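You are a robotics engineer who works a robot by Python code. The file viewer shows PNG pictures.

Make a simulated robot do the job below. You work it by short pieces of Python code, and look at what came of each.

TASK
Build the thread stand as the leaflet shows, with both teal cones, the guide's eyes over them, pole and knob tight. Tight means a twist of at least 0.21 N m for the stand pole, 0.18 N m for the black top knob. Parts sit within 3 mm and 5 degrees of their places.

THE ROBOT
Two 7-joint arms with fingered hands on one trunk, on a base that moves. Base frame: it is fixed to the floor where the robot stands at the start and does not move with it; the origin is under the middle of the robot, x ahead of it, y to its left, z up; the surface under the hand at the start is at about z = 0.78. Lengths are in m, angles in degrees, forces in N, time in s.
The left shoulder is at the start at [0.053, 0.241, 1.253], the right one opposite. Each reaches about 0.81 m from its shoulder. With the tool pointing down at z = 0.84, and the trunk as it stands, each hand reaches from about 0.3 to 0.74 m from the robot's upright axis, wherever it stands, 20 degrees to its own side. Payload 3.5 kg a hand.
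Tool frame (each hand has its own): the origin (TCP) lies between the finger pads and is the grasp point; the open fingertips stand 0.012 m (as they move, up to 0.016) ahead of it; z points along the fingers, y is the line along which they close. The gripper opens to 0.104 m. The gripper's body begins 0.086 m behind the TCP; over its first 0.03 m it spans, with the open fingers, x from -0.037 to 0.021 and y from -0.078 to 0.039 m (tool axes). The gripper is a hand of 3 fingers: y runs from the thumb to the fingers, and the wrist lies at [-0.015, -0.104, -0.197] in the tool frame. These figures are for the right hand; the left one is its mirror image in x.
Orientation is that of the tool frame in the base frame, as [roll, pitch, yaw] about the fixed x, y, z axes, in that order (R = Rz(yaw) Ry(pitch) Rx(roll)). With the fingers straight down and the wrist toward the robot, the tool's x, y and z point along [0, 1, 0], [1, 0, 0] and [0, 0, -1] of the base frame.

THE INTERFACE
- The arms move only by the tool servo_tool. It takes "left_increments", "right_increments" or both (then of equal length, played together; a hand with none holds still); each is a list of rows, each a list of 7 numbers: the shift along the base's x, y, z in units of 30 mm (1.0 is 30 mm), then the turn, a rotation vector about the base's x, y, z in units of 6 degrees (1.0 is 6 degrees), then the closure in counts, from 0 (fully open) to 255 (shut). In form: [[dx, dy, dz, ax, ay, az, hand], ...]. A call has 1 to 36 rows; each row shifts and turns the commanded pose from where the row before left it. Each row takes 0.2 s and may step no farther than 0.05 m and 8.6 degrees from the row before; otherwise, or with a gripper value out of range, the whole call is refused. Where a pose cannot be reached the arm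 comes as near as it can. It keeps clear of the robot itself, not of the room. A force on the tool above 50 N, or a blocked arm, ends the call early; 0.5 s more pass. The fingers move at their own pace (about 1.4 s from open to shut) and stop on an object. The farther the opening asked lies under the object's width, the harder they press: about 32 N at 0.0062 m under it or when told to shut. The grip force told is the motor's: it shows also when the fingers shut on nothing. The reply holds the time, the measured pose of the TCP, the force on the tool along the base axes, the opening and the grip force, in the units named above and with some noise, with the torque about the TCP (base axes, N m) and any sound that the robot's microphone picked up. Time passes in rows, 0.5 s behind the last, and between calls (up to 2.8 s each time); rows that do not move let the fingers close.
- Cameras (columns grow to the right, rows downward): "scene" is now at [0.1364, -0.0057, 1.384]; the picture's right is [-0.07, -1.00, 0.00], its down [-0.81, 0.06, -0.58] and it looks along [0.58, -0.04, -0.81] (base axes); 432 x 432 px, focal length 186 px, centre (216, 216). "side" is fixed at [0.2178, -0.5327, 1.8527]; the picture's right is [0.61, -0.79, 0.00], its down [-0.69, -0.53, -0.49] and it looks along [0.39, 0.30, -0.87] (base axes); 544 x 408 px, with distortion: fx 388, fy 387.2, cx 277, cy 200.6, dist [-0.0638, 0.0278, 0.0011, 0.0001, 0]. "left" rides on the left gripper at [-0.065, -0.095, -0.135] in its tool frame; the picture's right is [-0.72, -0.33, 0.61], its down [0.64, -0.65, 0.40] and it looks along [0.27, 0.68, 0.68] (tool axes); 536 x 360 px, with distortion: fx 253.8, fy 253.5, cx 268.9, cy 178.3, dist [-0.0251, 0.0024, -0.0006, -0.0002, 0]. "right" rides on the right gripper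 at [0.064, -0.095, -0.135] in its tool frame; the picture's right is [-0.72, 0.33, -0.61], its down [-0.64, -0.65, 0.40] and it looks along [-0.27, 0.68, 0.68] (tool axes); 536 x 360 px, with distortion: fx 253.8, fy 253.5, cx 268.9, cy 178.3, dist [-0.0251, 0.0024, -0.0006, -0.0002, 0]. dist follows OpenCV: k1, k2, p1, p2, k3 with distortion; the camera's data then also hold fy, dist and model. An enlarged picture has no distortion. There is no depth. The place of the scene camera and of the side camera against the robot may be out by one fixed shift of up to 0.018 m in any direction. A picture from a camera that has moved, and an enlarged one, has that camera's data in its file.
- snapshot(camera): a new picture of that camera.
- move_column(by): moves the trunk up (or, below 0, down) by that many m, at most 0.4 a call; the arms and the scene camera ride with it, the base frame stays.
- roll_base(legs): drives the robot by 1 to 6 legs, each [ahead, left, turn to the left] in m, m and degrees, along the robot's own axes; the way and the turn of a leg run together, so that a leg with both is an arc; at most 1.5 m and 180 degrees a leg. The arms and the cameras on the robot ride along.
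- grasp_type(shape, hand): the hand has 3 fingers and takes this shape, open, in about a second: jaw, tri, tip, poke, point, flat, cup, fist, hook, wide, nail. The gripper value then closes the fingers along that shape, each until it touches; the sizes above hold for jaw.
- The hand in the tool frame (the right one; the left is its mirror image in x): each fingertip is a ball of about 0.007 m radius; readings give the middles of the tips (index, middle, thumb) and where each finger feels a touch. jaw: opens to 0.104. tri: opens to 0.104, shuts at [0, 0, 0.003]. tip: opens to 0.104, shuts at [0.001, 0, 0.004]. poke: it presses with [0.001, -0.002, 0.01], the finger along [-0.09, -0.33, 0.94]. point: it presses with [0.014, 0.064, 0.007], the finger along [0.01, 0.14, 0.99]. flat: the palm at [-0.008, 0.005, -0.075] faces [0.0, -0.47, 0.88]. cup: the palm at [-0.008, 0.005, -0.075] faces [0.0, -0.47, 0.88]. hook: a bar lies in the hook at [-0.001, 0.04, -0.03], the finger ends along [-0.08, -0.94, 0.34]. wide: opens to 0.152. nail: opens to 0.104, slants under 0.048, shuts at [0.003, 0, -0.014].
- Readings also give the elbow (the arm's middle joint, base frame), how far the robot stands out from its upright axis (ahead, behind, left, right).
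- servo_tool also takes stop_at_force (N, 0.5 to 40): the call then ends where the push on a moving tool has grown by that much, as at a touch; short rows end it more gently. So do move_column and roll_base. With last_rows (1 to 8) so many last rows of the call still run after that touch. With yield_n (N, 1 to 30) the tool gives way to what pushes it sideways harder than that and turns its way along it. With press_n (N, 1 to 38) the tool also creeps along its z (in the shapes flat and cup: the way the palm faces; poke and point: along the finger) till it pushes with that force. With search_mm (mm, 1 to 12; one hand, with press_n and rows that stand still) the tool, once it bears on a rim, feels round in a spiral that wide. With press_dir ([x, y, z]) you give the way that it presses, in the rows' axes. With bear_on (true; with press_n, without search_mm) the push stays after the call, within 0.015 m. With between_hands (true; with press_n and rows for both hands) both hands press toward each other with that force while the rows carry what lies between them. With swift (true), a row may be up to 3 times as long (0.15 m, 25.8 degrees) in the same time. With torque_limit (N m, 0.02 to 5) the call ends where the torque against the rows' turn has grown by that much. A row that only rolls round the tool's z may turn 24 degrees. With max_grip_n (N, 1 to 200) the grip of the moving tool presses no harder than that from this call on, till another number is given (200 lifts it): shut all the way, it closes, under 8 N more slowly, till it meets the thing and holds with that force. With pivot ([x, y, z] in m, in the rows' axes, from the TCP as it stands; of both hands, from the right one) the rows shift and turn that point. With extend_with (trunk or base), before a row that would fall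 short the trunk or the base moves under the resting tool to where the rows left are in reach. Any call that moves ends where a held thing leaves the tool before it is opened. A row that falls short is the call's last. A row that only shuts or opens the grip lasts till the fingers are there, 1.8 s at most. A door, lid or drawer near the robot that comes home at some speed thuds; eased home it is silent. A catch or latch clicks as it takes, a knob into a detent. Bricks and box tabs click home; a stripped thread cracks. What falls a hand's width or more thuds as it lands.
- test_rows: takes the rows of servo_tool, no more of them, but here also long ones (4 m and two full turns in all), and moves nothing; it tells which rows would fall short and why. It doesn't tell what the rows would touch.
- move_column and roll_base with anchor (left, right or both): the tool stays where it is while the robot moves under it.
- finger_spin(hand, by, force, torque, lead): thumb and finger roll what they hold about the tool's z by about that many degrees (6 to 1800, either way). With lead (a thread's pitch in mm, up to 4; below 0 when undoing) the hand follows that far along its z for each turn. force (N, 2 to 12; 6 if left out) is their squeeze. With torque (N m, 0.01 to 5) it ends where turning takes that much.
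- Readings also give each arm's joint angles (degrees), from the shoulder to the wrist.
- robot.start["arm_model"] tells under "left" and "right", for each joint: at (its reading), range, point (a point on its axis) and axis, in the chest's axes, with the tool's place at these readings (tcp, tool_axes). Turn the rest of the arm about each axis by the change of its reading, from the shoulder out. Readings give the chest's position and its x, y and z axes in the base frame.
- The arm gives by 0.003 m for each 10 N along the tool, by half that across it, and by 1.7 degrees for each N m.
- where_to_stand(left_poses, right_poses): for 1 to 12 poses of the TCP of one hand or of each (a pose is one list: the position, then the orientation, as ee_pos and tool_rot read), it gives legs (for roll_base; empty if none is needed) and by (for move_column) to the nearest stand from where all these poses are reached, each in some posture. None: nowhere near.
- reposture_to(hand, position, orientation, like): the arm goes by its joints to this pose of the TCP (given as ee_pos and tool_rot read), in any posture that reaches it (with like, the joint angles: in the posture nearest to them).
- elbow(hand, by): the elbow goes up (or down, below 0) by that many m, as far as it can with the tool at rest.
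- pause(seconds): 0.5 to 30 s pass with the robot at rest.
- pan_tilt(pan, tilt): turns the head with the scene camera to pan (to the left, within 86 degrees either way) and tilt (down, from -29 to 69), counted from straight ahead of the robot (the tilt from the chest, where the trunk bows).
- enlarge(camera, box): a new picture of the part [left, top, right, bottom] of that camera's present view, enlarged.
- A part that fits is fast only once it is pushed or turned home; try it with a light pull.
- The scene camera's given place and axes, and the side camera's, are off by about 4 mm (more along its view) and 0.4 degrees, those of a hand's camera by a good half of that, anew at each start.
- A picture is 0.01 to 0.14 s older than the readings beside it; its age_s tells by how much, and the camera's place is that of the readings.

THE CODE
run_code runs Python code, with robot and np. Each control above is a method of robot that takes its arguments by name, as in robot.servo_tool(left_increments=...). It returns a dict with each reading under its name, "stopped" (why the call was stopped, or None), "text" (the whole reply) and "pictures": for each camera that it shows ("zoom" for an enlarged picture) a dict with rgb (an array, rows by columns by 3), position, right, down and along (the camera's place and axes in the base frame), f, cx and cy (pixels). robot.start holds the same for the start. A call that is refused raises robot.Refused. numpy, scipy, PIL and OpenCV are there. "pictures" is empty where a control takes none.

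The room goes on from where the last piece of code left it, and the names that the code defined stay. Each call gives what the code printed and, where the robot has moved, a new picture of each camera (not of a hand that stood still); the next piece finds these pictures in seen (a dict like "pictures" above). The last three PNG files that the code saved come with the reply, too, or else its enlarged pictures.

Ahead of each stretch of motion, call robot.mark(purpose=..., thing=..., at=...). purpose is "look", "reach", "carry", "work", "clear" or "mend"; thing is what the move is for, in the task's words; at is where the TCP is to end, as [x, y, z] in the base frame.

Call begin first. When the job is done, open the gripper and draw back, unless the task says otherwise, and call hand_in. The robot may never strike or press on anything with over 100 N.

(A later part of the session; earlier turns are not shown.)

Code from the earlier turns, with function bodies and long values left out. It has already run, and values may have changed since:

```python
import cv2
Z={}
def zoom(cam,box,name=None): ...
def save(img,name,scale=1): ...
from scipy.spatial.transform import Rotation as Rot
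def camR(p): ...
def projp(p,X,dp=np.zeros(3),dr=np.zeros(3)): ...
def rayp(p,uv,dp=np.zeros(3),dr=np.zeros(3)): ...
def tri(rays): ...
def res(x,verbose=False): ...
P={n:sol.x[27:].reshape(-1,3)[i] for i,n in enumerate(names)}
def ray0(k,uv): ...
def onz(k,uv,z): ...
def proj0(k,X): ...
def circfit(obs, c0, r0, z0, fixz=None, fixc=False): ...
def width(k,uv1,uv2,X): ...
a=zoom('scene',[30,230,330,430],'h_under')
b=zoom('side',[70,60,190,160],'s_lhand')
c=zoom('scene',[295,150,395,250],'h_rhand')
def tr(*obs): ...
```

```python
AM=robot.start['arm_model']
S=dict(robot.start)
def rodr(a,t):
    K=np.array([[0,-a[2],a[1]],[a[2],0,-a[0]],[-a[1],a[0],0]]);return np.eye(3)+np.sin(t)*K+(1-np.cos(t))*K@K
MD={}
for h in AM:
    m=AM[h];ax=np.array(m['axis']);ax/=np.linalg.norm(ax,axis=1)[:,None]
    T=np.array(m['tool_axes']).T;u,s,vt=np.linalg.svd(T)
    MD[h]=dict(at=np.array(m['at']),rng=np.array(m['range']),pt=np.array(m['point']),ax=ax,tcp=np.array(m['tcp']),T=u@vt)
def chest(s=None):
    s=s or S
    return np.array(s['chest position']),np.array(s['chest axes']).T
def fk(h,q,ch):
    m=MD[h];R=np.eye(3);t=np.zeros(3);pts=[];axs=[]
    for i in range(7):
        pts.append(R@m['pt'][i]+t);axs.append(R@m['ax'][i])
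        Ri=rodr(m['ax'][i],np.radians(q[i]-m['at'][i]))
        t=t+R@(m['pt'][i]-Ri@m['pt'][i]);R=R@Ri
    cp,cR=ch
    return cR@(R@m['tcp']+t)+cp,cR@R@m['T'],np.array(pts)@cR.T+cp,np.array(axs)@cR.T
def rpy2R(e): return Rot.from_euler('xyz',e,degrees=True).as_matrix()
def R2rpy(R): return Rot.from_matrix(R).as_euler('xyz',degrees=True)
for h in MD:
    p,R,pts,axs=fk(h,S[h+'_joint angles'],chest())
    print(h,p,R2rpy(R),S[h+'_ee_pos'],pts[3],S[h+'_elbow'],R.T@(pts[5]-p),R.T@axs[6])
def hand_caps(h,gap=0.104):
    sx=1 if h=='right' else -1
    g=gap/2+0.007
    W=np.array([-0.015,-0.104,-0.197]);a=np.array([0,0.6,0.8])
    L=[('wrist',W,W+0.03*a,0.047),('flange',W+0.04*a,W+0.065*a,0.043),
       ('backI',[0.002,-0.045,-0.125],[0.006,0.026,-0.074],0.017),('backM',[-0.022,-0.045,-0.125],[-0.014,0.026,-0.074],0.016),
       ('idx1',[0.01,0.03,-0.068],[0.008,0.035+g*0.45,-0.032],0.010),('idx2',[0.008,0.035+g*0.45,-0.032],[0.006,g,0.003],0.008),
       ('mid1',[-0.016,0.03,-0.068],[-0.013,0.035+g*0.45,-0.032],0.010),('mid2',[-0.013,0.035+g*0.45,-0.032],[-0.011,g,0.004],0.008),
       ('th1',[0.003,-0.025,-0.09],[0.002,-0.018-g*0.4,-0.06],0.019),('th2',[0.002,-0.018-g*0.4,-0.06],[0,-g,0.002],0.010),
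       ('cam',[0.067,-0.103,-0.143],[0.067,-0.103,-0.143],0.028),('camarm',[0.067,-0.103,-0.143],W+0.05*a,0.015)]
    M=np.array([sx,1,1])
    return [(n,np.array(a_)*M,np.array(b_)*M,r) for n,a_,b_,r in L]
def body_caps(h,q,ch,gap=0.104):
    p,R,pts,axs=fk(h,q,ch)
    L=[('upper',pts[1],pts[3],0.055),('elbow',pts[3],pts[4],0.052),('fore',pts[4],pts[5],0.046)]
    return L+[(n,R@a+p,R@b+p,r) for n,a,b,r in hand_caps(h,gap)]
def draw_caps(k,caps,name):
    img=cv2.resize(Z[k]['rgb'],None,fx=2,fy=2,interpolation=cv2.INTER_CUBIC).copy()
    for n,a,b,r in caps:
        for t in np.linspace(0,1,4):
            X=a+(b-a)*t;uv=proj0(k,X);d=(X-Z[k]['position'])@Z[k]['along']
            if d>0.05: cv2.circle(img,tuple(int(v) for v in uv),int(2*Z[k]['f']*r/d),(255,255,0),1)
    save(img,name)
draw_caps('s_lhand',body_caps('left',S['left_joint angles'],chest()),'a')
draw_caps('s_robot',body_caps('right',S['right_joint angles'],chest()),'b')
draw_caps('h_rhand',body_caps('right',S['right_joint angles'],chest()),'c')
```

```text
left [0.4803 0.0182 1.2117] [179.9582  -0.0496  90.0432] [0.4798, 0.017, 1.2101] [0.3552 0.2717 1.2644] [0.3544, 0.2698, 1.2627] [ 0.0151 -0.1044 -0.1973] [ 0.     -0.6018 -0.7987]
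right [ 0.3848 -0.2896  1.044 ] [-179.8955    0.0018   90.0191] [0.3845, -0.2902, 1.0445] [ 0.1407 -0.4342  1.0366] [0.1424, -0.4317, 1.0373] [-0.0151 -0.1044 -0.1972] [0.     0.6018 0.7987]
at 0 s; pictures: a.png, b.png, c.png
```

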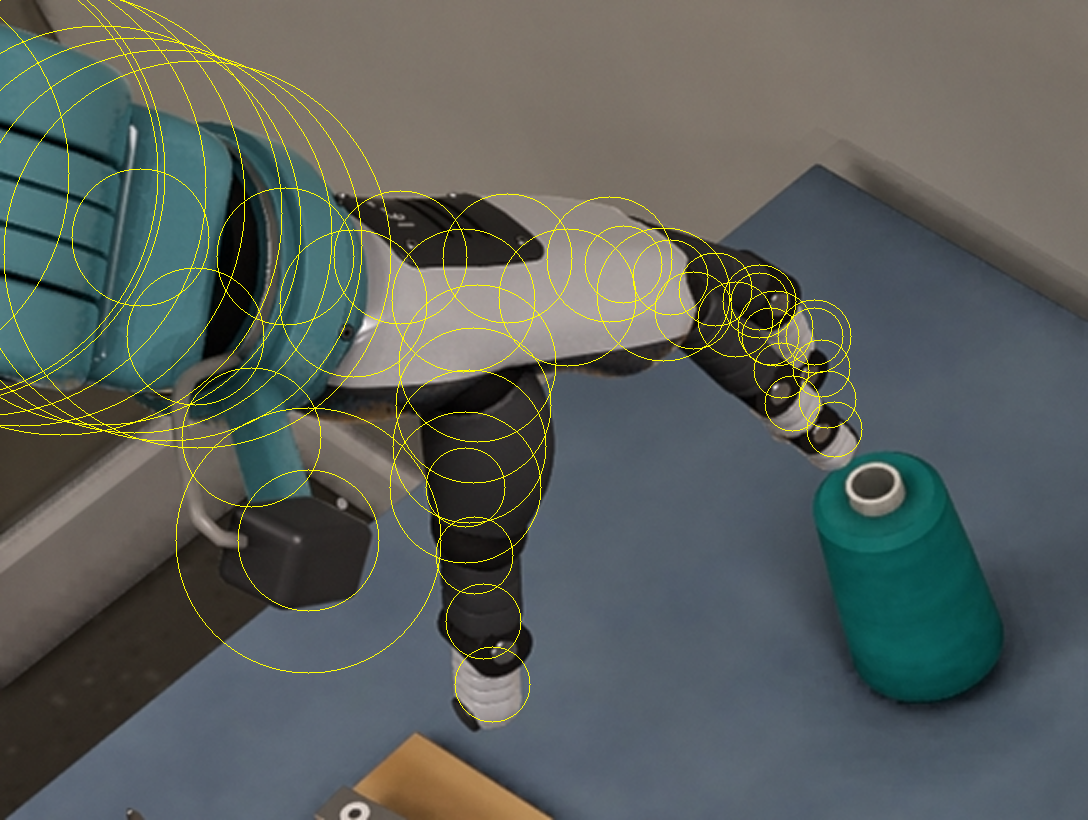

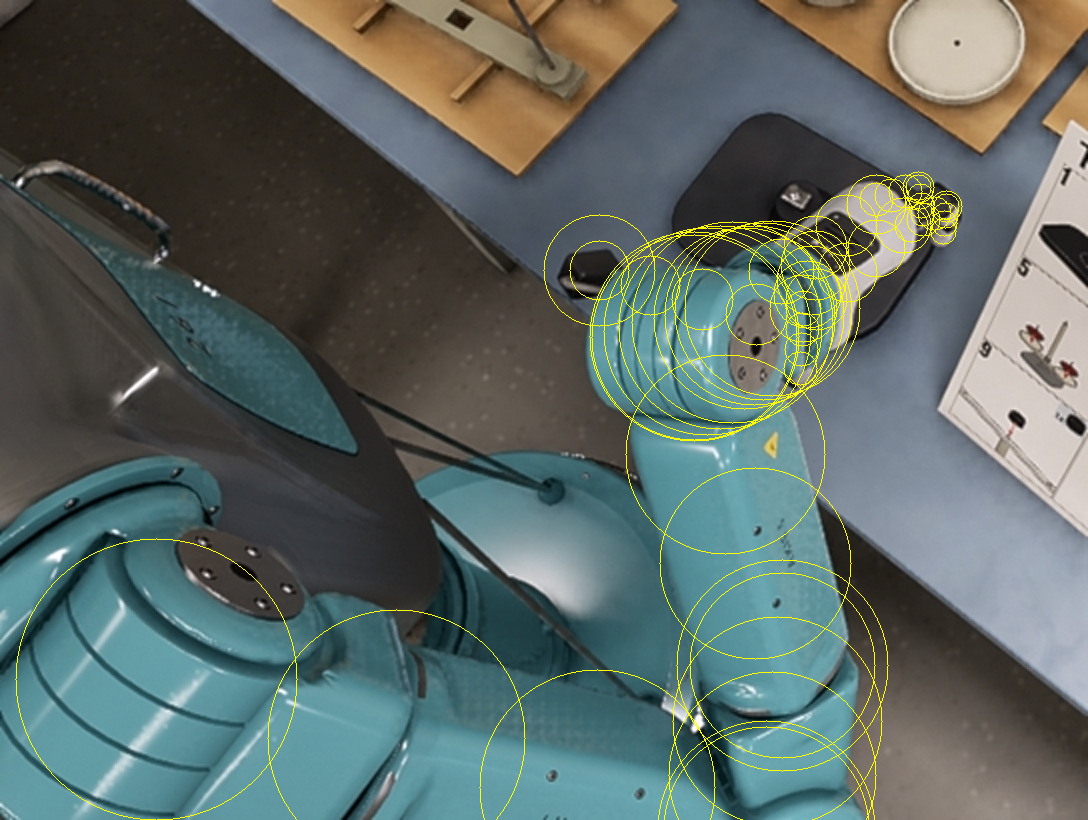

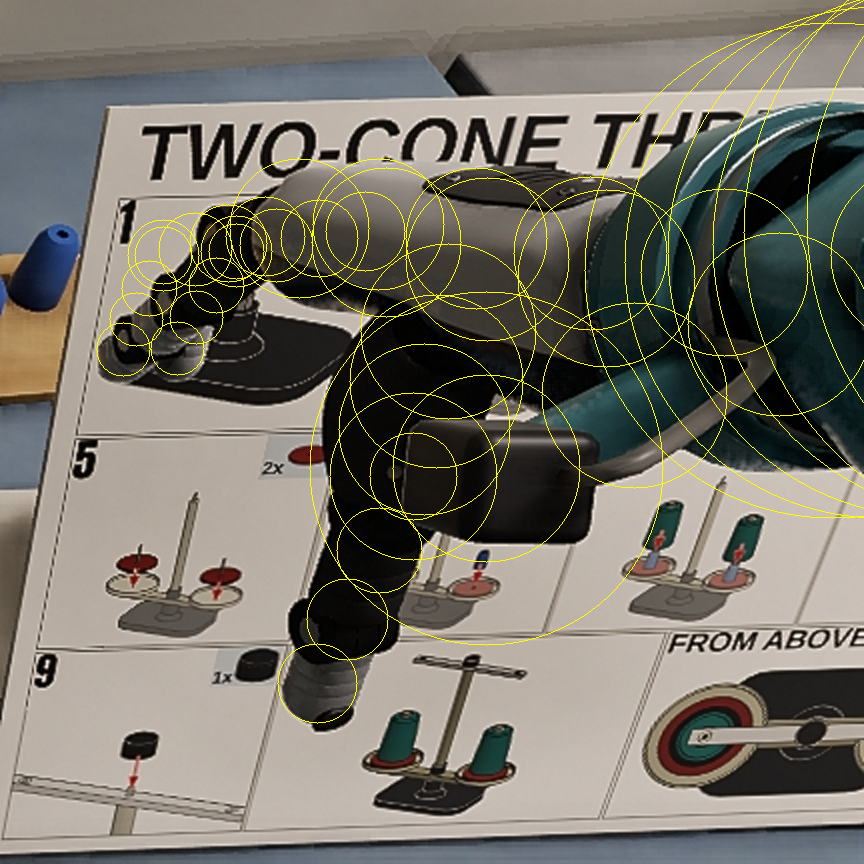

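```python
def Rz(a): return rodr(np.array([0,0,1.]),np.radians(a))
def Ry(a): return rodr(np.array([0,1.,0]),np.radians(a))
def Rx(a): return rodr(np.array([1.,0,0]),np.radians(a))
R0=np.array([[0,1,0],[1,0,0],[0,0,-1.]])
def ori(h,psi=0,lean=0,pitch=0):
    # psi: heading of tool y; lean: index side up about tool y; pitch: about tool x (+ = wrist rises toward above the TCP)
    s=1 if h=='right' else -1
    return Rz(psi)@Rx(s*lean)@Ry(pitch)@R0
def so3(R): return Rot.from_matrix(R).as_rotvec()
def ik(h,p,R,ch,q0,q3=None,it=60):
    q=np.array(q0,float);m=MD[h]
    if q3 is not None: q[2]=q3
    for i in range(it):
        pp,RR,pts,axs=fk(h,q,ch)
        e=np.r_[p-pp,0.25*so3(R@RR.T)]
        if np.linalg.norm(e)<2e-4: return q,True
        J=np.vstack([np.cross(axs,pp-pts).T,0.25*axs.T])
        if q3 is not None: J[:,2]=0
        dq=J.T@np.linalg.solve(J@J.T+1e-4*np.eye(6),e)
        dq=np.degrees(dq);mx=np.abs(dq).max()
        if mx>20:dq*=20/mx
        q=np.clip(q+dq,m['rng'][:,0],m['rng'][:,1])
    return q,False
WT={h:np.array([-0.015*(1 if h=='right' else -1),-0.1044,-0.1973]) for h in MD}
def ik_all(h,p,R,ch,q3s=range(-140,141,10)):
    # closed-form-like family over joint 3
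    m=MD[h];cp,cR=ch;W=cR.T@(p+R@WT[h]-cp);Sh=m['pt'][1];d=np.linalg.norm(W-Sh);out=[]
    q4s=np.linspace(2,144,143)
    if 'd4' not in m:
        m['d4']=np.array([np.linalg.norm(rodr(m['ax'][3],np.radians(a-m['at'][3]))@(m['pt'][5]-m['pt'][3])+m['pt'][3]-Sh) for a in q4s])
    i0=np.argmax(m['d4'])
    if d>m['d4'][i0] or d<m['d4'][-1]: return out
    q4=np.interp(-d,-m['d4'][i0:],q4s[i0:])
    R4=rodr(m['ax'][3],np.radians(q4-m['at'][3]));v4=R4@(m['pt'][5]-m['pt'][3])+m['pt'][3]-Sh
    def two(a1,a2,u,v):
        c=a1@a2;al=((c*(a2@u))-a1@v)/(c*c-1);be=((c*(a1@v))-a2@u)/(c*c-1);cr=np.cross(a1,a2)
        g2=(u@u-al*al-be*be-2*al*be*c)/(cr@cr)
        if g2<0: return []
        res=[]
        for s in (1,-1):
            z=al*a1+be*a2+s*np.sqrt(g2)*cr
            res.append((one(a1,z,v),one(a2,u,z)))
        return res
    def one(a,u,v):
        u=u-a*(a@u);v=v-a*(a@v);return np.arctan2(a@np.cross(u,v),u@v)
    def wrap(a): return (a+180)%360-180
    for q3 in q3s:
        R3=rodr(m['ax'][2],np.radians(q3-m['at'][2]))
        for t1,t2 in two(m['ax'][0],m['ax'][1],R3@v4,W-Sh):
            q1=wrap(np.degrees(t1)+m['at'][0]);q2=wrap(np.degrees(t2)+m['at'][1])
            if not(-66<=q1<=170 and -23<=q2<=147): continue
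            Ra=rodr(m['ax'][0],t1)@rodr(m['ax'][1],t2)@R3@R4
            Rw=Ra.T@cR.T@R@m['T'].T
            for t5,t6 in two(m['ax'][4],m['ax'][5],m['ax'][6],Rw@m['ax'][6]):
                Rr=(rodr(m['ax'][4],t5)@rodr(m['ax'][5],t6)).T@Rw
                x=np.cross(m['ax'][6],[0,1,0.]);t7=one(m['ax'][6],x,Rr@x)
                q=np.array([q1,q2,q3,q4,wrap(np.degrees(t5)+m['at'][4]),wrap(np.degrees(t6)+m['at'][5]),wrap(np.degrees(t7)+m['at'][6])])
                if np.all(q>=m['rng'][:,0]) and np.all(q<=m['rng'][:,1]): out.append(q)
    return out
def margin(h,q): r=MD[h]['rng'];return min((q-r[:,0]).min(),(r[:,1]-q).min())
CH0=chest(robot.start)
def chest_at(bx,by,yaw=0,dz=0):
    return Rz(yaw)@(CH0[0]-[0.0056,-0.001,0])+[bx,by,dz],Rz(yaw)@CH0[1]
def seg_d(X,a,b):
    ab=b-a;t=np.clip(((X-a)@ab)/max(ab@ab,1e-12),0,1);return np.linalg.norm(X-a-t[:,None]*ab,axis=1)
def quad_d(X,o,u,v):
    lu,lv=np.linalg.norm(u),np.linalg.norm(v);u=u/lu;v=v/lv
    a=np.clip((X-o)@u,0,lu);b=np.clip((X-o)@v,0,lv);return np.linalg.norm(X-o-a[:,None]*u-b[:,None]*v,axis=1)
A=np.array
LT=A([0.5515,-0.3175,1.0425]);LU=A([-0.0135,-0.419,0]);
STUD=A([0.4509,-0.1334,0.8588]);BYAW=6.1
UL=A([-np.sin(np.radians(BYAW)),np.cos(np.radians(BYAW)),0])
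SPL=STUD+0.1047*UL;SPR=STUD-0.1047*UL
def vcap(p,z0,z1,r): return (A([p[0],p[1],z0]),A([p[0],p[1],z1]),r)
OB={'pole0':vcap([0.6915,-0.2655],0.79,1.047,0.0095),'coneL':vcap(P['coneL'],0.80,0.862,0.033),'coneR':vcap([0.6646,-0.61],0.80,0.862,0.033),
    'sp0L':vcap(P['spLtop'],0.81,0.926,0.003),'sp0R':vcap(P['spRtop'],0.81,0.926,0.003),
    'pole':vcap(STUD,0.84,1.107,0.0095),'spL':vcap(SPL,0.84,0.962,0.003),'spR':vcap(SPR,0.84,0.962,0.003),
    'plug1':vcap(P['plug1'],0.79,0.817,0.013),'plug2':vcap(P['plug2'],0.79,0.817,0.013),'knob':vcap(P['knob'],0.79,0.79,0.016)}
def spheres(caps):
    X=[];r=[];n=[]
    for nm,a,b,rr in caps:
        k=max(1,int(np.ceil(np.linalg.norm(b-a)/(0.6*rr))))
        for t in np.linspace(0,1,k+1): X.append(a+(b-a)*t);r.append(rr);n.append(nm)
    return A(X),A(r),n
def clearance(caps,obs,ch=None,detail=False,table=True):
    X,r,n=spheres(caps);D={}
    D['leafF']=quad_d(X,LT,LU,A([0.4009,-0.3128,0.785])-LT)-r-0.003
    D['leafB']=quad_d(X,LT,LU,A([0.5905,-0.3191,0.783])-LT)-r-0.003
    D['wall']=0.882-0.03*X[:,1]-X[:,0]-r
    if table:
        tip=A([m[:3] in('idx','mid','th2') for m in n])
        D['table']=np.where(tip,1,quad_d(X,A([0.277,0.5,0.785]),A([0.59,0.016,0]),A([0.033,-1.27,0]))-r)
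    for o in obs: a,b,rr=OB[o];D[o]=seg_d(X,a,b)-r-rr
    if ch is not None:
        arm=A([m!='upper' for m in n]);Xc=(X-ch[0])@ch[1]
        dd=np.abs(Xc-[0,0,-0.12])-[0.07,0.10,0.16]
        D['self']=np.where(arm,np.linalg.norm(np.maximum(dd,0),axis=1)-0.05-r,1)
    res=sorted([(round(float(D[k].min()),3),k,n[int(D[k].argmin())]) for k in D])
    return res[:4] if detail else res[0]
def best(h,p,R,ch,obs,gap=0.104,mm=6,show=False):
    c=[]
    for q in ik_all(h,A(p),R,ch):
        if margin(h,q)<mm or q[3]<20: continue
        cl=clearance(body_caps(h,q,ch,gap),obs,ch)
        c.append((cl,q,fk(h,q,ch)[2][3]))
    if show:
        for cl,q,e in c: print(cl,q.round(0),e.round(3))
    if not c: return None
    return max(c,key=lambda t:t[0][0])
for h in MD:
    best(h,S[h+'_ee_pos'],rpy2R(S[h+'_tool_rot']),chest(),['pole0'],mm=0,show=True)
```

```text
(0.163, 'self', 'elbow') [ 162.   -2. -140.  101.  124.  -41.   73.] [0.192 0.21  1.521]
(0.163, 'self', 'elbow') [ 162.   -2. -140.  101.  -56.   41. -107.] [0.192 0.21  1.521]
(0.175, 'self', 'elbow') [ 155.    5. -130.  101.  110.  -51.   81.] [0.224 0.247 1.503]
(0.175, 'self', 'elbow') [ 155.    5. -130.  101.  -70.   51. -100.] [0.224 0.247 1.503]
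(0.181, 'self', 'fore') [ 146.   11. -120.  101.  100.  -61.   84.] [0.254 0.274 1.478]
(0.181, 'self', 'fore') [ 146.   11. -120.  101.  -80.   61.  -96.] [0.254 0.274 1.478]
(0.185, 'self', 'fore') [ 138.   15. -110.  101.   92.  -71.   85.] [0.28  0.292 1.448]
(0.185, 'self', 'fore') [ 138.   15. -110.  101.  -88.   71.  -95.] [0.28  0.292 1.448]
(0.187, 'self', 'fore') [ 130.   17. -100.  101.   85.  -80.   85.] [0.302 0.302 1.416]
(0.187, 'self', 'fore') [ 130.   17. -100.  101.  -95.   80.  -95.] [0.302 0.302 1.416]
(0.188, 'self', 'fore') [121.  18. -90. 101.  79. -89.  83.] [0.321 0.305 1.381]
(0.188, 'self', 'fore') [ 121.   18.  -90.  101. -101.   89.  -97.] [0.321 0.305 1.381]
(0.188, 'self', 'fore') [112.  17. -80. 101.  72. -97.  81.] [0.336 0.302 1.345]
(0.188, 'self', 'fore') [ 112.   17.  -80.  101. -108.   97.  -99.] [0.336 0.302 1.345]
(0.187, 'self', 'fore') [ 104.   15.  -70.  101.   65. -106.   78.] [0.348 0.292 1.307]
(0.187, 'self', 'fore') [ 104.   15.  -70.  101. -115.  106. -102.] [0.348 0.292 1.307]
(0.184, 'self', 'fore') [  95.   11.  -60.  101.   55. -114.   73.] [0.355 0.274 1.268]
(0.184, 'self', 'fore') [  95.   11.  -60.  101. -125.  114. -107.] [0.355 0.274 1.268]
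(0.083, 'leafF', 'mid2') [ 139.   79. -140.  144.   54.  -65.   73.] [ 0.124 -0.533  1.291]
(0.083, 'leafF', 'mid2') [ 139.   79. -140.  144. -126.   65. -107.] [ 0.124 -0.533  1.291]
(0.083, 'leafF', 'mid2') [ 130.   80. -130.  144.   54.  -67.   71.] [ 0.123 -0.534  1.279]
(0.083, 'leafF', 'mid2') [ 130.   80. -130.  144. -126.   67. -109.] [ 0.123 -0.534  1.279]
(0.083, 'leafF', 'mid2') [ 121.   81. -120.  144.   54.  -69.   70.] [ 0.123 -0.535  1.27 ]
(0.083, 'leafF', 'mid2') [ 121.   81. -120.  144. -126.   69. -110.] [ 0.123 -0.535  1.27 ]
(0.083, 'leafF', 'mid2') [ 112.   82. -110.  144.   54.  -70.   69.] [ 0.122 -0.536  1.263]
(0.083, 'leafF', 'mid2') [ 112.   82. -110.  144. -126.   70. -111.] [ 0.122 -0.536  1.263]
(0.083, 'leafF', 'mid2') [ 102.   82. -100.  144.   54.  -71.   68.] [ 0.122 -0.536  1.256]
(0.083, 'leafF', 'mid2') [ 102.   82. -100.  144. -126.   71. -112.] [ 0.122 -0.536  1.256]
(0.083, 'leafF', 'mid2') [ 92.  83. -90. 144.  54. -72.  67.] [ 0.122 -0.536  1.25 ]
(0.083, 'leafF', 'mid2') [  92.   83.  -90.  144. -126.   72. -113.] [ 0.122 -0.536  1.25 ]
(0.083, 'leafF', 'mid2') [ 83.  82. -80. 144.  54. -73.  67.] [ 0.121 -0.536  1.243]
(0.083, 'leafF', 'mid2') [  83.   82.  -80.  144. -126.   73. -113.] [ 0.121 -0.536  1.243]
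(0.083, 'leafF', 'mid2') [ 73.  82. -70. 144.  54. -74.  66.] [ 0.121 -0.536  1.237]
(0.083, 'leafF', 'mid2') [  73.   82.  -70.  144. -126.   74. -114.] [ 0.121 -0.536  1.237]
(0.083, 'leafF', 'mid2') [ 64.  81. -60. 144.  54. -76.  65.] [ 0.121 -0.535  1.229]
(0.083, 'leafF', 'mid2') [  64.   81.  -60.  144. -126.   76. -115.] [ 0.121 -0.535  1.229]
(0.083, 'leafF', 'mid2') [ 55.  80. -50. 144.  53. -77.  64.] [ 0.121 -0.534  1.22 ]
(0.083, 'leafF', 'mid2') [  55.   80.  -50.  144. -127.   77. -116.] [ 0.121 -0.534  1.22 ]
(0.083, 'leafF', 'mid2') [ 45.  79. -40. 144.  53. -79.  62.] [ 0.12  -0.533  1.209]
(0.083, 'leafF', 'mid2') [  45.   79.  -40.  144. -127.   79. -118.] [ 0.12  -0.533  1.209]
(0.083, 'leafF', 'mid2') [ 37.  76. -30. 144.  53. -82.  60.] [ 0.121 -0.53   1.192]
(0.083, 'leafF', 'mid2') [  37.   76.  -30.  144. -127.   82. -120.] [ 0.121 -0.53   1.192]
(0.083, 'leafF', 'mid2') [ 29.  71. -20. 144.  52. -86.  56.] [ 0.121 -0.523  1.166]
(0.083, 'leafF', 'mid2') [  29.   71.  -20.  144. -128.   86. -124.] [ 0.121 -0.523  1.166]
(0.083, 'leafF', 'mid2') [ 22.  62. -10. 144.  49. -94.  50.] [ 0.124 -0.504  1.121]
(0.083, 'leafF', 'mid2') [  22.   62.  -10.  144. -131.   94. -130.] [ 0.124 -0.504  1.121]
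(0.083, 'leafF', 'mid2') [  20.   44.    0.  144.   42. -108.   36.] [ 0.137 -0.449  1.049]
(0.083, 'leafF', 'mid2') [  20.   44.    0.  144. -138.  108. -144.] [ 0.137 -0.449  1.049]
(0.083, 'leafF', 'mid2') [-15. 136.   0. 144.  40. -36. 107.] [ 0.156 -0.449  1.447]
(0.083, 'leafF', 'mid2') [ -15.  136.    0.  144. -140.   36.  -73.] [ 0.156 -0.449  1.447]
(0.083, 'leafF', 'mid2') [-18. 118.  10. 144.  50. -50.  87.] [ 0.137 -0.504  1.377]
(0.083, 'leafF', 'mid2') [ -18.  118.   10.  144. -130.   50.  -93.] [ 0.137 -0.504  1.377]
(0.083, 'leafF', 'mid2') [-24. 109.  20. 144.  53. -58.  79.] [ 0.129 -0.523  1.333]
(0.083, 'leafF', 'mid2') [ -24.  109.   20.  144. -127.   58. -101.] [ 0.129 -0.523  1.333]
(0.083, 'leafF', 'mid2') [-32. 104.  30. 144.  54. -62.  75.] [ 0.126 -0.53   1.307]
(0.083, 'leafF', 'mid2') [ -32.  104.   30.  144. -126.   62. -105.] [ 0.126 -0.53   1.307]
(0.083, 'leafF', 'mid2') [-41. 101.  40. 144.  54. -65.  73.] [ 0.125 -0.533  1.291]
(0.083, 'leafF', 'mid2') [ -41.  101.   40.  144. -126.   65. -107.] [ 0.125 -0.533  1.291]
(0.083, 'leafF', 'mid2') [-50. 100.  50. 144.  54. -67.  71.] [ 0.124 -0.534  1.279]
(0.083, 'leafF', 'mid2') [ -50.  100.   50.  144. -126.   67. -109.] [ 0.124 -0.534  1.279]
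(0.083, 'leafF', 'mid2') [-59.  99.  60. 144.  54. -69.  70.] [ 0.123 -0.535  1.27 ]
(0.083, 'leafF', 'mid2') [ -59.   99.   60.  144. -126.   69. -110.] [ 0.123 -0.535  1.27 ]
at 0 s; pictures: none, as the robot has not moved
```

```python
import time
def best(h,p,R,ch,obs,gap=0.104,mm=6,show=False,q3s=range(-135,46,15)):
    c=[]
    for q in ik_all(h,A(p),R,ch,q3s):
        if margin(h,q)<mm or q[3]<22 or q[5]>0 or q[1]>110: continue
        cl=clearance(body_caps(h,q,ch,gap),obs,ch)
        c.append((cl,q,fk(h,q,ch)[2][3]))
    if show:
        for cl,q,e in c: print(cl,q.round(0),e.round(3))
    if not c: return None
    return max(c,key=lambda t:t[0][0])
built=['pole','spL','spR','coneL','coneR']
TASKS={
 'barpick':('left',[0.404,0.22,0.806],[8],0,0,['coneL','sp0L','sp0R'],0.04),
 'barput':('left',[0.451,-0.133,0.842],[6],0,0,['pole0'],0.04),
 'polepick':('right',[0.6915,-0.2655,1.02],range(-30,91,30),0,0,[],0.03),
 'poleput':('right',[0.451,-0.133,1.10],range(-30,91,30),0,0,['spL','spR'],0.03),
 'trayL_l':('left',[0.658,0.017,0.808],range(-90,31,30),22,0,built,0.13),
 'trayR_l':('left',[0.650,-0.129,0.808],range(-90,31,30),22,0,built,0.13),
 'trayR_r':('right',[0.650,-0.129,0.808],range(-60,91,30),22,0,built,0.13),
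 'feltL_l':('left',[0.792,0.022,0.80],range(-90,31,30),20,0,built,0.1),
 'feltR_l':('left',[0.795,-0.127,0.80],range(-90,31,30),20,0,built,0.1),
 'feltR_r':('right',[0.795,-0.127,0.80],range(-60,91,30),20,0,built,0.1),
 'spL_l':('left',[SPL[0],SPL[1],0.862],range(-90,61,30),22,0,['pole','spR'],0.13),
 'spR_l':('left',[SPR[0],SPR[1],0.862],range(-60,91,30),22,0,['pole','spL'],0.13),
 'spR_r':('right',[SPR[0],SPR[1],0.862],range(-90,91,30),22,0,['pole','spL'],0.13),
}
def report(stand,keys=None):
    ch=chest_at(*stand);print('STAND',stand)
    for k in keys or TASKS:
        h,p,psis,lean,pitch,obs,gap=TASKS[k];s=''
        for psi in psis:
            b=best(h,p,ori(h,psi,lean,pitch),ch,obs,gap)
            if b: s+=f' {psi}:{b[0][0]*1000:.0f}({b[0][1]}/{b[0][2]})'
        print('  ',k,s)
t0=time.time()
report((0.08,-0.05,0,-0.1));report((0.12,-0.12,0,-0.15));print(time.time()-t0)
```

```text
STAND (0.08, -0.05, 0, -0.1)
   barpick 
   barput  6:80(self/wrist)
   polepick  -30:115(leafB/flange) 0:102(leafB/flange) 30:104(leafB/cam) 60:93(leafB/cam)
   poleput  -30:106(self/wrist) 0:97(self/cam) 30:78(self/cam) 60:95(self/cam) 90:147(spL/idx2)
   trayL_l  -60:60(table/th1) -30:60(table/th1) 0:60(table/th1) 30:60(table/th1)
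   trayR_l  -30:60(table/th1) 0:56(spL/fore) 30:15(pole/wrist)
   trayR_r  -60:-1(pole/fore) -30:12(pole/wrist) 0:7(leafF/fore) 30:-16(leafF/fore) 60:-9(spR/elbow)
   feltL_l  30:27(wall/idx1)
   feltR_l 
   feltR_r 
   spL_l  -90:15(pole/mid2) -60:25(pole/idx2) -30:61(pole/idx2) 0:70(self/wrist) 30:40(self/wrist) 60:19(pole/cam)
   spR_l  -60:-19(pole/wrist) -30:-36(pole/flange) 0:12(pole/flange)
   spR_r  -90:-18(pole/cam) 30:10(leafF/backM) 60:-18(leafF/flange) 90:-49(leafF/wrist)
STAND (0.12, -0.12, 0, -0.15)
   barpick 
   barput  6:36(self/wrist)
   polepick  -30:115(leafB/flange) 0:102(leafB/flange) 30:104(leafB/cam) 60:93(leafB/cam) 90:111(leafB/cam)
   poleput  -30:103(self/wrist) 0:86(self/cam) 30:71(self/cam) 60:81(self/cam) 90:116(self/cam)
   trayL_l  -60:60(table/th1) -30:60(table/th1) 0:60(table/th1) 30:60(table/th1)
   trayR_l  -60:60(table/th1) -30:60(table/th1) 0:59(pole/cam) 30:15(pole/wrist)
   trayR_r  -60:11(pole/fore) -30:12(pole/wrist) 0:-9(leafB/fore) 30:-37(leafB/fore) 60:-24(leafF/elbow)
   feltL_l  0:18(wall/mid1) 30:27(wall/idx1)
   feltR_l  0:19(wall/mid1) 30:29(wall/idx1)
   feltR_r  -30:11(leafB/elbow) 0:-14(leafF/elbow)
   spL_l  -90:15(pole/mid2) -60:25(pole/idx2)
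   spR_l  -60:-19(pole/wrist) -30:-36(pole/flange) 0:12(pole/flange) 30:1(pole/fore)
   spR_r  -90:-18(pole/cam) 60:-18(leafF/flange) 90:-49(leafF/wrist)
3.567619800567627
at 0 s; pictures: none, as the robot has not moved
```

```python
def testp(h,p,R):
    p0=A(S[h+'_ee_pos']);Rc=rpy2R(S[h+'_tool_rot'])
    row=list((A(p)-p0)/0.03)+list(np.degrees(so3(R@Rc.T))/6)+[0]
    return robot.test_rows(**{h+'_increments':[[float(v) for v in row]]})
for z in (1.05,0.8,0.6):
    for x in (0.70,0.73,0.76,0.80):
        r=testp('right',[x,-0.226,z],R0);print(x,z,r['text'])
print(r.keys())
```

```text
0.7 1.05 every row is in reach
right fingertips at the last pose, as now bent (base frame): [[0.757, -0.219, 1.046], [0.758, -0.236, 1.045], [0.64, -0.225, 1.047]]
0.73 1.05 every row is in reach
right fingertips at the last pose, as now bent (base frame): [[0.787, -0.219, 1.046], [0.788, -0.236, 1.045], [0.67, -0.225, 1.047]]
0.76 1.05 right hand would fall short: row 1 (row 1: the arm is stretched; short by 0.02 m and 0.0 degrees; the last pose is in reach with the trunk moved by -0.1 m; with extend_with the robot looks for a place from which the rows are in reach)
right fingertips at the last pose, as now bent (base frame): [[0.817, -0.219, 1.046], [0.818, -0.236, 1.045], [0.7, -0.225, 1.047]]
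0.8 1.05 right hand would fall short: row 1 (row 1: the arm is stretched; short by 0.061 m and 0.0 degrees; no clear posture reaches the last pose from here; it does with the base 0.1 m ahead and 0.0 to the left; with extend_with the robot looks for a place from which the rows are in reach)
right fingertips at the last pose, as now bent (base frame): [[0.857, -0.219, 1.046], [0.858, -0.236, 1.045], [0.74, -0.225, 1.047]]
0.7 0.8 right hand would fall short: row 1 (row 1: the arm is stretched; short by 0.018 m and 0.0 degrees; the last pose is in reach with the trunk moved by -0.1 m; with extend_with the robot looks for a place from which the rows are in reach)
right fingertips at the last pose, as now bent (base frame): [[0.757, -0.219, 0.796], [0.758, -0.236, 0.795], [0.64, -0.225, 0.797]]
0.73 0.8 right hand would fall short: row 1 (row 1: the arm is stretched; short by 0.047 m and 0.0 degrees; the last pose is in reach with the trunk moved by -0.15 m; with extend_with the robot looks for a place from which the rows are in reach)
right fingertips at the last pose, as now bent (base frame): [[0.787, -0.219, 0.796], [0.788, -0.236, 0.795], [0.67, -0.225, 0.797]]
0.76 0.8 right hand would fall short: row 1 (row 1: the arm is stretched; short by 0.074 m and 0.0 degrees; the last pose is in reach with the trunk moved by -0.2 m; with extend_with the robot looks for a place from which the rows are in reach)
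right fingertips at the last pose, as now bent (base frame): [[0.817, -0.219, 0.796], [0.818, -0.236, 0.795], [0.7, -0.225, 0.797]]
0.8 0.8 right hand would fall short: row 1 (row 1: the arm is stretched; short by 0.111 m and 0.0 degrees; the last pose is in reach with the trunk moved by -0.3 m; with extend_with the robot looks for a place from which the rows are in reach)
right fingertips at the last pose, as now bent (base frame): [[0.857, -0.219, 0.796], [0.858, -0.236, 0.795], [0.74, -0.225, 0.797]]
0.7 0.6 right hand would fall short: row 1 (row 1: the arm is stretched; short by 0.133 m and 0.0 degrees; the last pose is in reach with the trunk moved by -0.2 m; with extend_with the robot looks for a place from which the rows are in reach)
right fingertips at the last pose, as now bent (base frame): [[0.757, -0.219, 0.596], [0.758, -0.236, 0.595], [0.64, -0.225, 0.597]]
0.73 0.6 right hand would fall short: row 1 (row 1: the arm is stretched; short by 0.157 m and 0.0 degrees; the last pose is in reach with the trunk moved by -0.25 m; with extend_with the robot looks for a place from which the rows are in reach)
right fingertips at the last pose, as now bent (base frame): [[0.787, -0.219, 0.596], [0.788, -0.236, 0.595], [0.67, -0.225, 0.597]]
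0.76 0.6 right hand would fall short: row 1 (row 1: the arm is stretched; short by 0.181 m and 0.0 degrees; the last pose is in reach with the trunk moved by -0.3 m; with extend_with the robot looks for a place from which the rows are in reach)
right fingertips at the last pose, as now bent (base frame): [[0.817, -0.219, 0.596], [0.818, -0.236, 0.595], [0.7, -0.225, 0.597]]
0.8 0.6 right hand would fall short: row 1 (row 1: the arm is stretched; short by 0.213 m and 0.0 degrees; the last pose is in reach with the trunk moved by -0.3 m; with extend_with the robot looks for a place from which the rows are in reach)
right fingertips at the last pose, as now bent (base frame): [[0.857, -0.219, 0.596], [0.858, -0.236, 0.595], [0.74, -0.225, 0.597]]
dict_keys(['stopped', 'text', 'right hand would fall short', 'right fingertips at the last pose, as now bent (base frame)', 'pictures'])
at 0 s; pictures: scene, side
```

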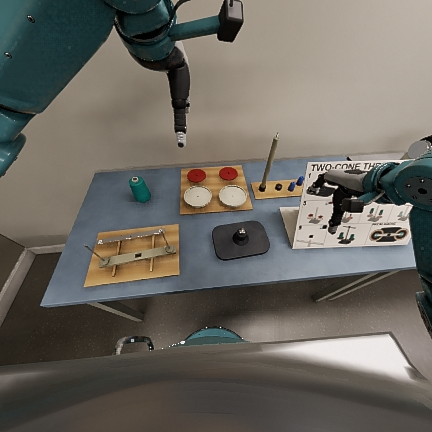

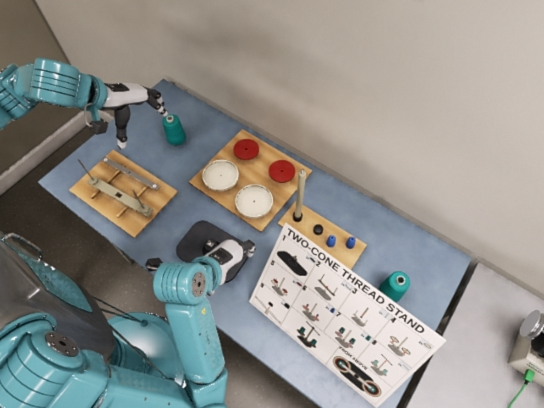

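```python
def chest_at(bx,by,yaw=0,dz=0):
    return Rz(yaw)@(CH0[0]-[0.0056,-0.001,0]+[-0.23*dz,0,0])+[bx,by,dz],Rz(yaw)@CH0[1]
small=['plug1','plug2','knob']
TASKS.update({
 'trayR_ln':('left',[0.650,-0.129,0.808],range(-90,31,30),-25,0,built,0.13),
 'spR_ln':('left',[SPR[0],SPR[1],0.862],range(-45,46,15),-25,0,['pole','spL'],0.13),
 'spR_l':('left',[SPR[0],SPR[1],0.862],range(0,61,15),22,0,['pole','spL'],0.13),
 'spR_l0':('left',[SPR[0],SPR[1],0.89],range(-30,61,15),0,0,['pole','spL'],0.1),
 'spR_r':('right',[SPR[0],SPR[1],0.862],range(-45,46,15),22,0,['pole','spL'],0.13),
 'plug1_r':('right',[0.684,-0.3935,0.813],range(-90,121,30),0,0,['pole','spR','coneR'],0.04),
 'plug2_r':('right',[0.715,-0.442,0.813],range(-90,121,30),0,0,['pole','spR','coneR'],0.04),
 'knob_r':('right',[0.694,-0.340,0.797],range(-90,121,30),0,0,['pole','spR'],0.045),
 'coneR_r':('right',[0.6646,-0.61,0.865],range(-90,121,30),0,0,['pole','spR'],0.08),
 'plug1_l':('left',[0.684,-0.3935,0.813],range(-120,31,30),0,0,['pole','spR','spL','coneR'],0.04),
 'plug2_l':('left',[0.715,-0.442,0.813],range(-120,31,30),0,0,['pole','spR','spL','coneR'],0.04),
 'spL_r0':('right',[SPL[0],SPL[1],0.89],range(-30,61,30),0,0,['pole','spR'],0.04),
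 'spR_r0':('right',[SPR[0],SPR[1],0.89],range(-30,91,30),0,0,['pole','spL'],0.04),
})
report((0.0056,0,0,-0.1),['barpick','barput','polepick','poleput','trayL_l','trayR_l','trayR_ln','trayR_r','spL_l','spR_l','spR_ln','spR_l0','spR_r'])
report((0.02,-0.07,0,-0.1),['barpick','barput','polepick','poleput','trayL_l','trayR_l','trayR_ln','trayR_r','spL_l','spR_l','spR_ln','spR_l0','spR_r'])
for st in [(0.12,-0.15,0,0),(0.12,-0.25,0,0),(0.15,-0.25,0,0),(0.15,-0.2,-20,0),(0.15,-0.35,0,-0.05),(0.18,-0.25,0,0.05)]:
    report(st,['plug1_r','plug2_r','knob_r','coneR_r','plug1_l','plug2_l','spL_r0','spR_r0'])
```

```text
STAND (0.0056, 0, 0, -0.1)
   barpick  8:62(table/th1)
   barput  6:98(table/th1)
   polepick  -30:115(leafB/flange) 0:102(leafB/flange) 30:104(leafB/cam)
   poleput  -30:147(self/fore) 0:146(self/cam) 30:129(self/cam) 60:148(spL/idx2) 90:147(spL/idx2)
   trayL_l  -30:60(table/th1) 0:60(table/th1) 30:60(table/th1)
   trayR_l  0:40(spL/fore)
   trayR_ln 
   trayR_r  -60:-18(pole/fore) -30:10(pole/fore) 0:24(leafF/fore) 30:-9(leafF/fore)
   spL_l  -90:15(pole/mid2) -60:25(pole/idx2) -30:61(pole/idx2) 0:97(pole/idx2) 30:69(pole/cam)
   spR_l  0:12(pole/flange)
   spR_ln 
   spR_l0 
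   spR_r  -45:7(leafF/mid1) -30:14(leafF/mid1) -15:13(leafF/backM) 0:15(leafF/backM) 15:14(leafF/backM) 30:10(leafF/backM) 45:3(leafF/backM)
STAND (0.02, -0.07, 0, -0.1)
   barpick 
   barput  6:98(table/th1)
   polepick  -30:115(leafB/flange) 0:102(leafB/flange) 30:104(leafB/cam) 60:93(leafB/cam)
   poleput  -30:138(self/wrist) 0:132(self/cam) 30:113(self/cam) 60:127(self/cam) 90:147(spL/idx2)
   trayL_l  -30:60(table/th1) 0:60(table/th1) 30:60(table/th1)
   trayR_l  -30:60(table/th1) 0:52(spL/fore) 30:15(pole/wrist)
   trayR_ln  -90:58(spL/cam) -60:16(pole/cam) -30:8(pole/fore)
   trayR_r  -60:-13(pole/fore) -30:12(pole/wrist) 0:14(leafF/fore) 30:-11(leafF/fore)
   spL_l  -90:15(pole/mid2) -60:25(pole/idx2) -30:61(pole/idx2) 0:97(pole/idx2) 30:69(pole/cam) 60:19(pole/cam)
   spR_l  0:12(pole/flange) 15:30(pole/backM) 30:32(pole/backM)
   spR_ln  -45:10(leafF/idx1)
   spR_l0  -30:17(pole/flange) -15:30(pole/fore) 0:27(pole/fore)
   spR_r  -45:7(leafF/mid1) -30:14(leafF/mid1) -15:13(leafF/backM) 0:15(leafF/backM) 15:14(leafF/backM) 30:10(leafF/backM) 45:3(leafF/backM)
STAND (0.12, -0.15, 0, 0)
   plug1_r  -90:7(leafB/fore) -60:-10(leafB/fore) -30:-32(leafB/fore) 0:-38(leafB/fore) 30:-30(leafB/cam) 60:-17(leafB/cam)
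   plug2_r  -60:5(leafB/fore) -30:-13(leafB/fore) 0:-17(leafB/fore) 30:-9(leafB/fore)
   knob_r  -60:-7(leafF/fore) -30:-32(leafB/fore) 0:-35(leafB/fore) 30:-26(leafB/cam) 60:-15(leafB/fore)
   coneR_r  -90:35(leafB/fore) -60:4(leafB/fore) -30:-19(leafB/wrist) 0:-23(leafB/wrist) 30:-25(leafB/cam)
   plug1_l 
   plug2_l 
   spL_r0  0:35(self/wrist) 30:31(pole/flange) 60:-10(pole/wrist)
   spR_r0  -30:7(pole/cam) 0:47(leafF/backM) 30:54(leafF/th2) 60:42(leafF/th2) 90:16(leafF/flange)
STAND (0.12, -0.25, 0, 0)
   plug1_r  -60:-12(leafB/fore) -30:-29(leafB/fore) 0:-34(leafB/fore) 30:-30(leafB/cam) 60:-17(leafB/cam)
   plug2_r  -60:3(leafB/fore) -30:-9(leafB/fore) 0:-12(leafB/fore) 30:-2(leafB/fore) 60:2(leafB/fore)
   knob_r  -60:-33(leafB/fore) -30:-33(leafB/fore) 0:-33(leafB/fore) 30:-26(leafB/cam) 60:-12(leafB/fore)
   coneR_r  -90:40(leafB/fore) -60:7(leafB/fore) -30:-19(leafB/wrist) 0:-23(leafB/wrist) 30:-25(leafB/cam) 60:-22(leafB/cam)
   plug1_l 
   plug2_l 
   spL_r0  60:-10(pole/wrist)
   spR_r0  -30:7(pole/cam) 0:47(leafF/backM) 30:54(leafF/th2) 60:42(leafF/th2) 90:16(leafF/flange)
STAND (0.15, -0.25, 0, 0)
   plug1_r  -90:13(leafB/fore) -60:-2(leafB/fore) -30:-23(leafB/fore) 0:-29(leafB/fore) 30:-30(leafB/cam) 60:-17(leafB/cam) 90:21(leafB/fore)
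   plug2_r  -90:17(leafB/fore) -60:17(leafB/fore) -30:-1(leafB/fore) 0:-6(leafB/fore) 30:0(leafB/cam) 60:13(leafB/fore)
   knob_r  -60:-12(leafB/fore) -30:-23(leafB/fore) 0:-25(leafB/fore) 30:-26(leafB/cam) 60:-11(leafB/cam) 90:3(leafB/elbow)
   coneR_r  -90:44(leafB/fore) -60:8(leafB/fore) -30:-19(leafB/wrist) 0:-23(leafB/wrist) 30:-25(leafB/cam) 60:-22(leafB/cam) 90:22(leafB/cam)
   plug1_l  -30:-56(pole/elbow)
   plug2_l 
   spL_r0  60:-10(pole/wrist)
   spR_r0  -30:7(pole/cam) 0:27(self/wrist) 30:32(self/cam) 60:42(leafF/th2) 90:16(leafF/flange)
STAND (0.15, -0.2, -20, 0)
   plug1_r  -60:-47(leafB/fore) -30:-42(leafB/fore) 0:-44(leafB/fore) 30:-31(leafB/fore)
   plug2_r  -30:-28(leafB/fore) 0:-28(leafB/fore) 30:-29(leafB/fore)
   knob_r  -30:-45(leafF/fore) 0:-42(leafF/fore) 30:-42(leafB/fore)
   coneR_r  -90:21(leafB/fore) -60:2(leafB/fore) -30:-19(leafB/wrist) 0:-23(leafB/wrist) 30:-25(leafB/cam)
   plug1_l  -90:22(pole/upper) -60:-21(leafB/cam) -30:-30(leafB/cam) 0:-28(leafB/fore)
   plug2_l  -30:-5(pole/upper)
   spL_r0 
   spR_r0  -30:7(pole/cam) 0:29(self/cam) 30:32(self/cam) 60:42(leafF/th2) 90:16(leafF/flange)
STAND (0.15, -0.35, 0, -0.05)
   plug1_r  -60:-3(leafB/fore) -30:-21(leafB/fore) 0:-24(leafB/wrist) 30:-30(leafB/cam) 60:-17(leafB/cam) 90:21(leafB/elbow)
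   plug2_r  -60:17(leafB/fore) -30:4(leafB/fore) 0:1(leafB/fore) 30:0(leafB/cam) 60:15(leafB/cam) 90:19(leafB/elbow)
   knob_r  -30:-24(leafB/fore) 0:-22(leafB/fore) 30:-26(leafB/cam) 60:-11(leafB/cam) 90:3(leafB/elbow)
   coneR_r  -90:49(leafB/fore) -60:8(leafB/wrist) -30:-19(leafB/wrist) 0:-23(leafB/wrist) 30:-25(leafB/cam) 60:-22(leafB/cam) 90:22(leafB/cam) 120:50(leafB/idx1)
   plug1_l  -90:-6(pole/upper) -60:-21(leafB/cam) -30:-30(leafB/cam) 0:-29(leafB/fore) 30:-31(leafB/fore)
   plug2_l  -60:3(pole/upper) -30:1(leafB/cam) 0:-20(leafB/fore)
   spL_r0 
   spR_r0  0:11(self/wrist) 30:18(self/cam) 60:29(self/cam) 90:16(leafF/flange)
STAND (0.18, -0.25, 0, 0.05)
   plug1_r  -90:16(leafB/fore) -60:2(leafB/fore) -30:-21(leafB/fore) 0:-26(leafB/fore) 30:-30(leafB/cam) 60:-17(leafB/cam) 90:26(leafB/cam)
   plug2_r  -60:22(leafB/fore) -30:4(leafB/fore) 0:-2(leafB/fore) 30:0(leafB/cam) 60:15(leafB/cam)
   knob_r  -60:-11(leafB/fore) -30:-21(leafB/fore) 0:-22(leafB/fore) 30:-26(leafB/cam) 60:-11(leafB/cam)
   coneR_r  -90:49(leafB/fore) -60:8(leafB/wrist) -30:-19(leafB/wrist) 0:-23(leafB/wrist) 30:-25(leafB/cam) 60:-22(leafB/cam) 90:22(leafB/cam)
   plug1_l 
   plug2_l 
   spL_r0  60:-10(pole/wrist)
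   spR_r0  -30:7(pole/cam) 0:13(self/wrist) 30:19(self/cam) 60:32(self/cam) 90:16(leafF/flange)
at 0 s; pictures: none, as the robot has not moved
```

```python
def ony(k,uv,y):
    o,d=ray0(k,uv);return o+d*(y-o[1])/d[1]
for nm,uv in [('anchor',(551,490)),('plate top',(60,225)),('plate mid',(260,330)),('plate tip',(356,452)),('chest edge',(357,392)),('chest low',(425,505)),('base front',(600,462)),('column',(570,660))]:
    print(nm,ony('s_robot',uv,0.0),ony('s_robot',uv,-0.05))
print('wall foot',onz('h_under',(188,112),0.78),onz('s_leaf',(945,215),0.78), onz('s_tray',(1088,350),0.78), onz('h_tray',(864,100),0.78))
a=zoom('side',[60,260,220,408],'s_waist');save(a,'a',2)
b=zoom('side',[430,225,544,310],'s_wall');save(b,'b',2)
```

```text
anchor [0.1692 0.     0.4648] [ 0.1737 -0.05    0.5926]
plate top [0.1347 0.     1.199 ] [ 0.1424 -0.05    1.2592]
plate mid [0.1452 0.     1.009 ] [ 0.1518 -0.05    1.0867]
plate tip [0.1128 0.     0.8049] [ 0.1225 -0.05    0.9014]
chest edge [0.1464 0.     0.8679] [ 0.153  -0.05    0.9586]
chest low [0.1042 0.     0.6517] [ 0.1147 -0.05    0.7623]
base front [0.2162 0.     0.4177] [ 0.2163 -0.05    0.5499]
column [0.0342 0.     0.0486] [ 0.0511 -0.05    0.2148]
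wall foot [0.8822 0.5187 0.78  ] [ 0.919  -0.7602  0.78  ] [ 0.8984 -0.2303  0.78  ] [ 0.9075 -0.3047  0.78  ]
at 0 s; pictures: a.png, b.png
```

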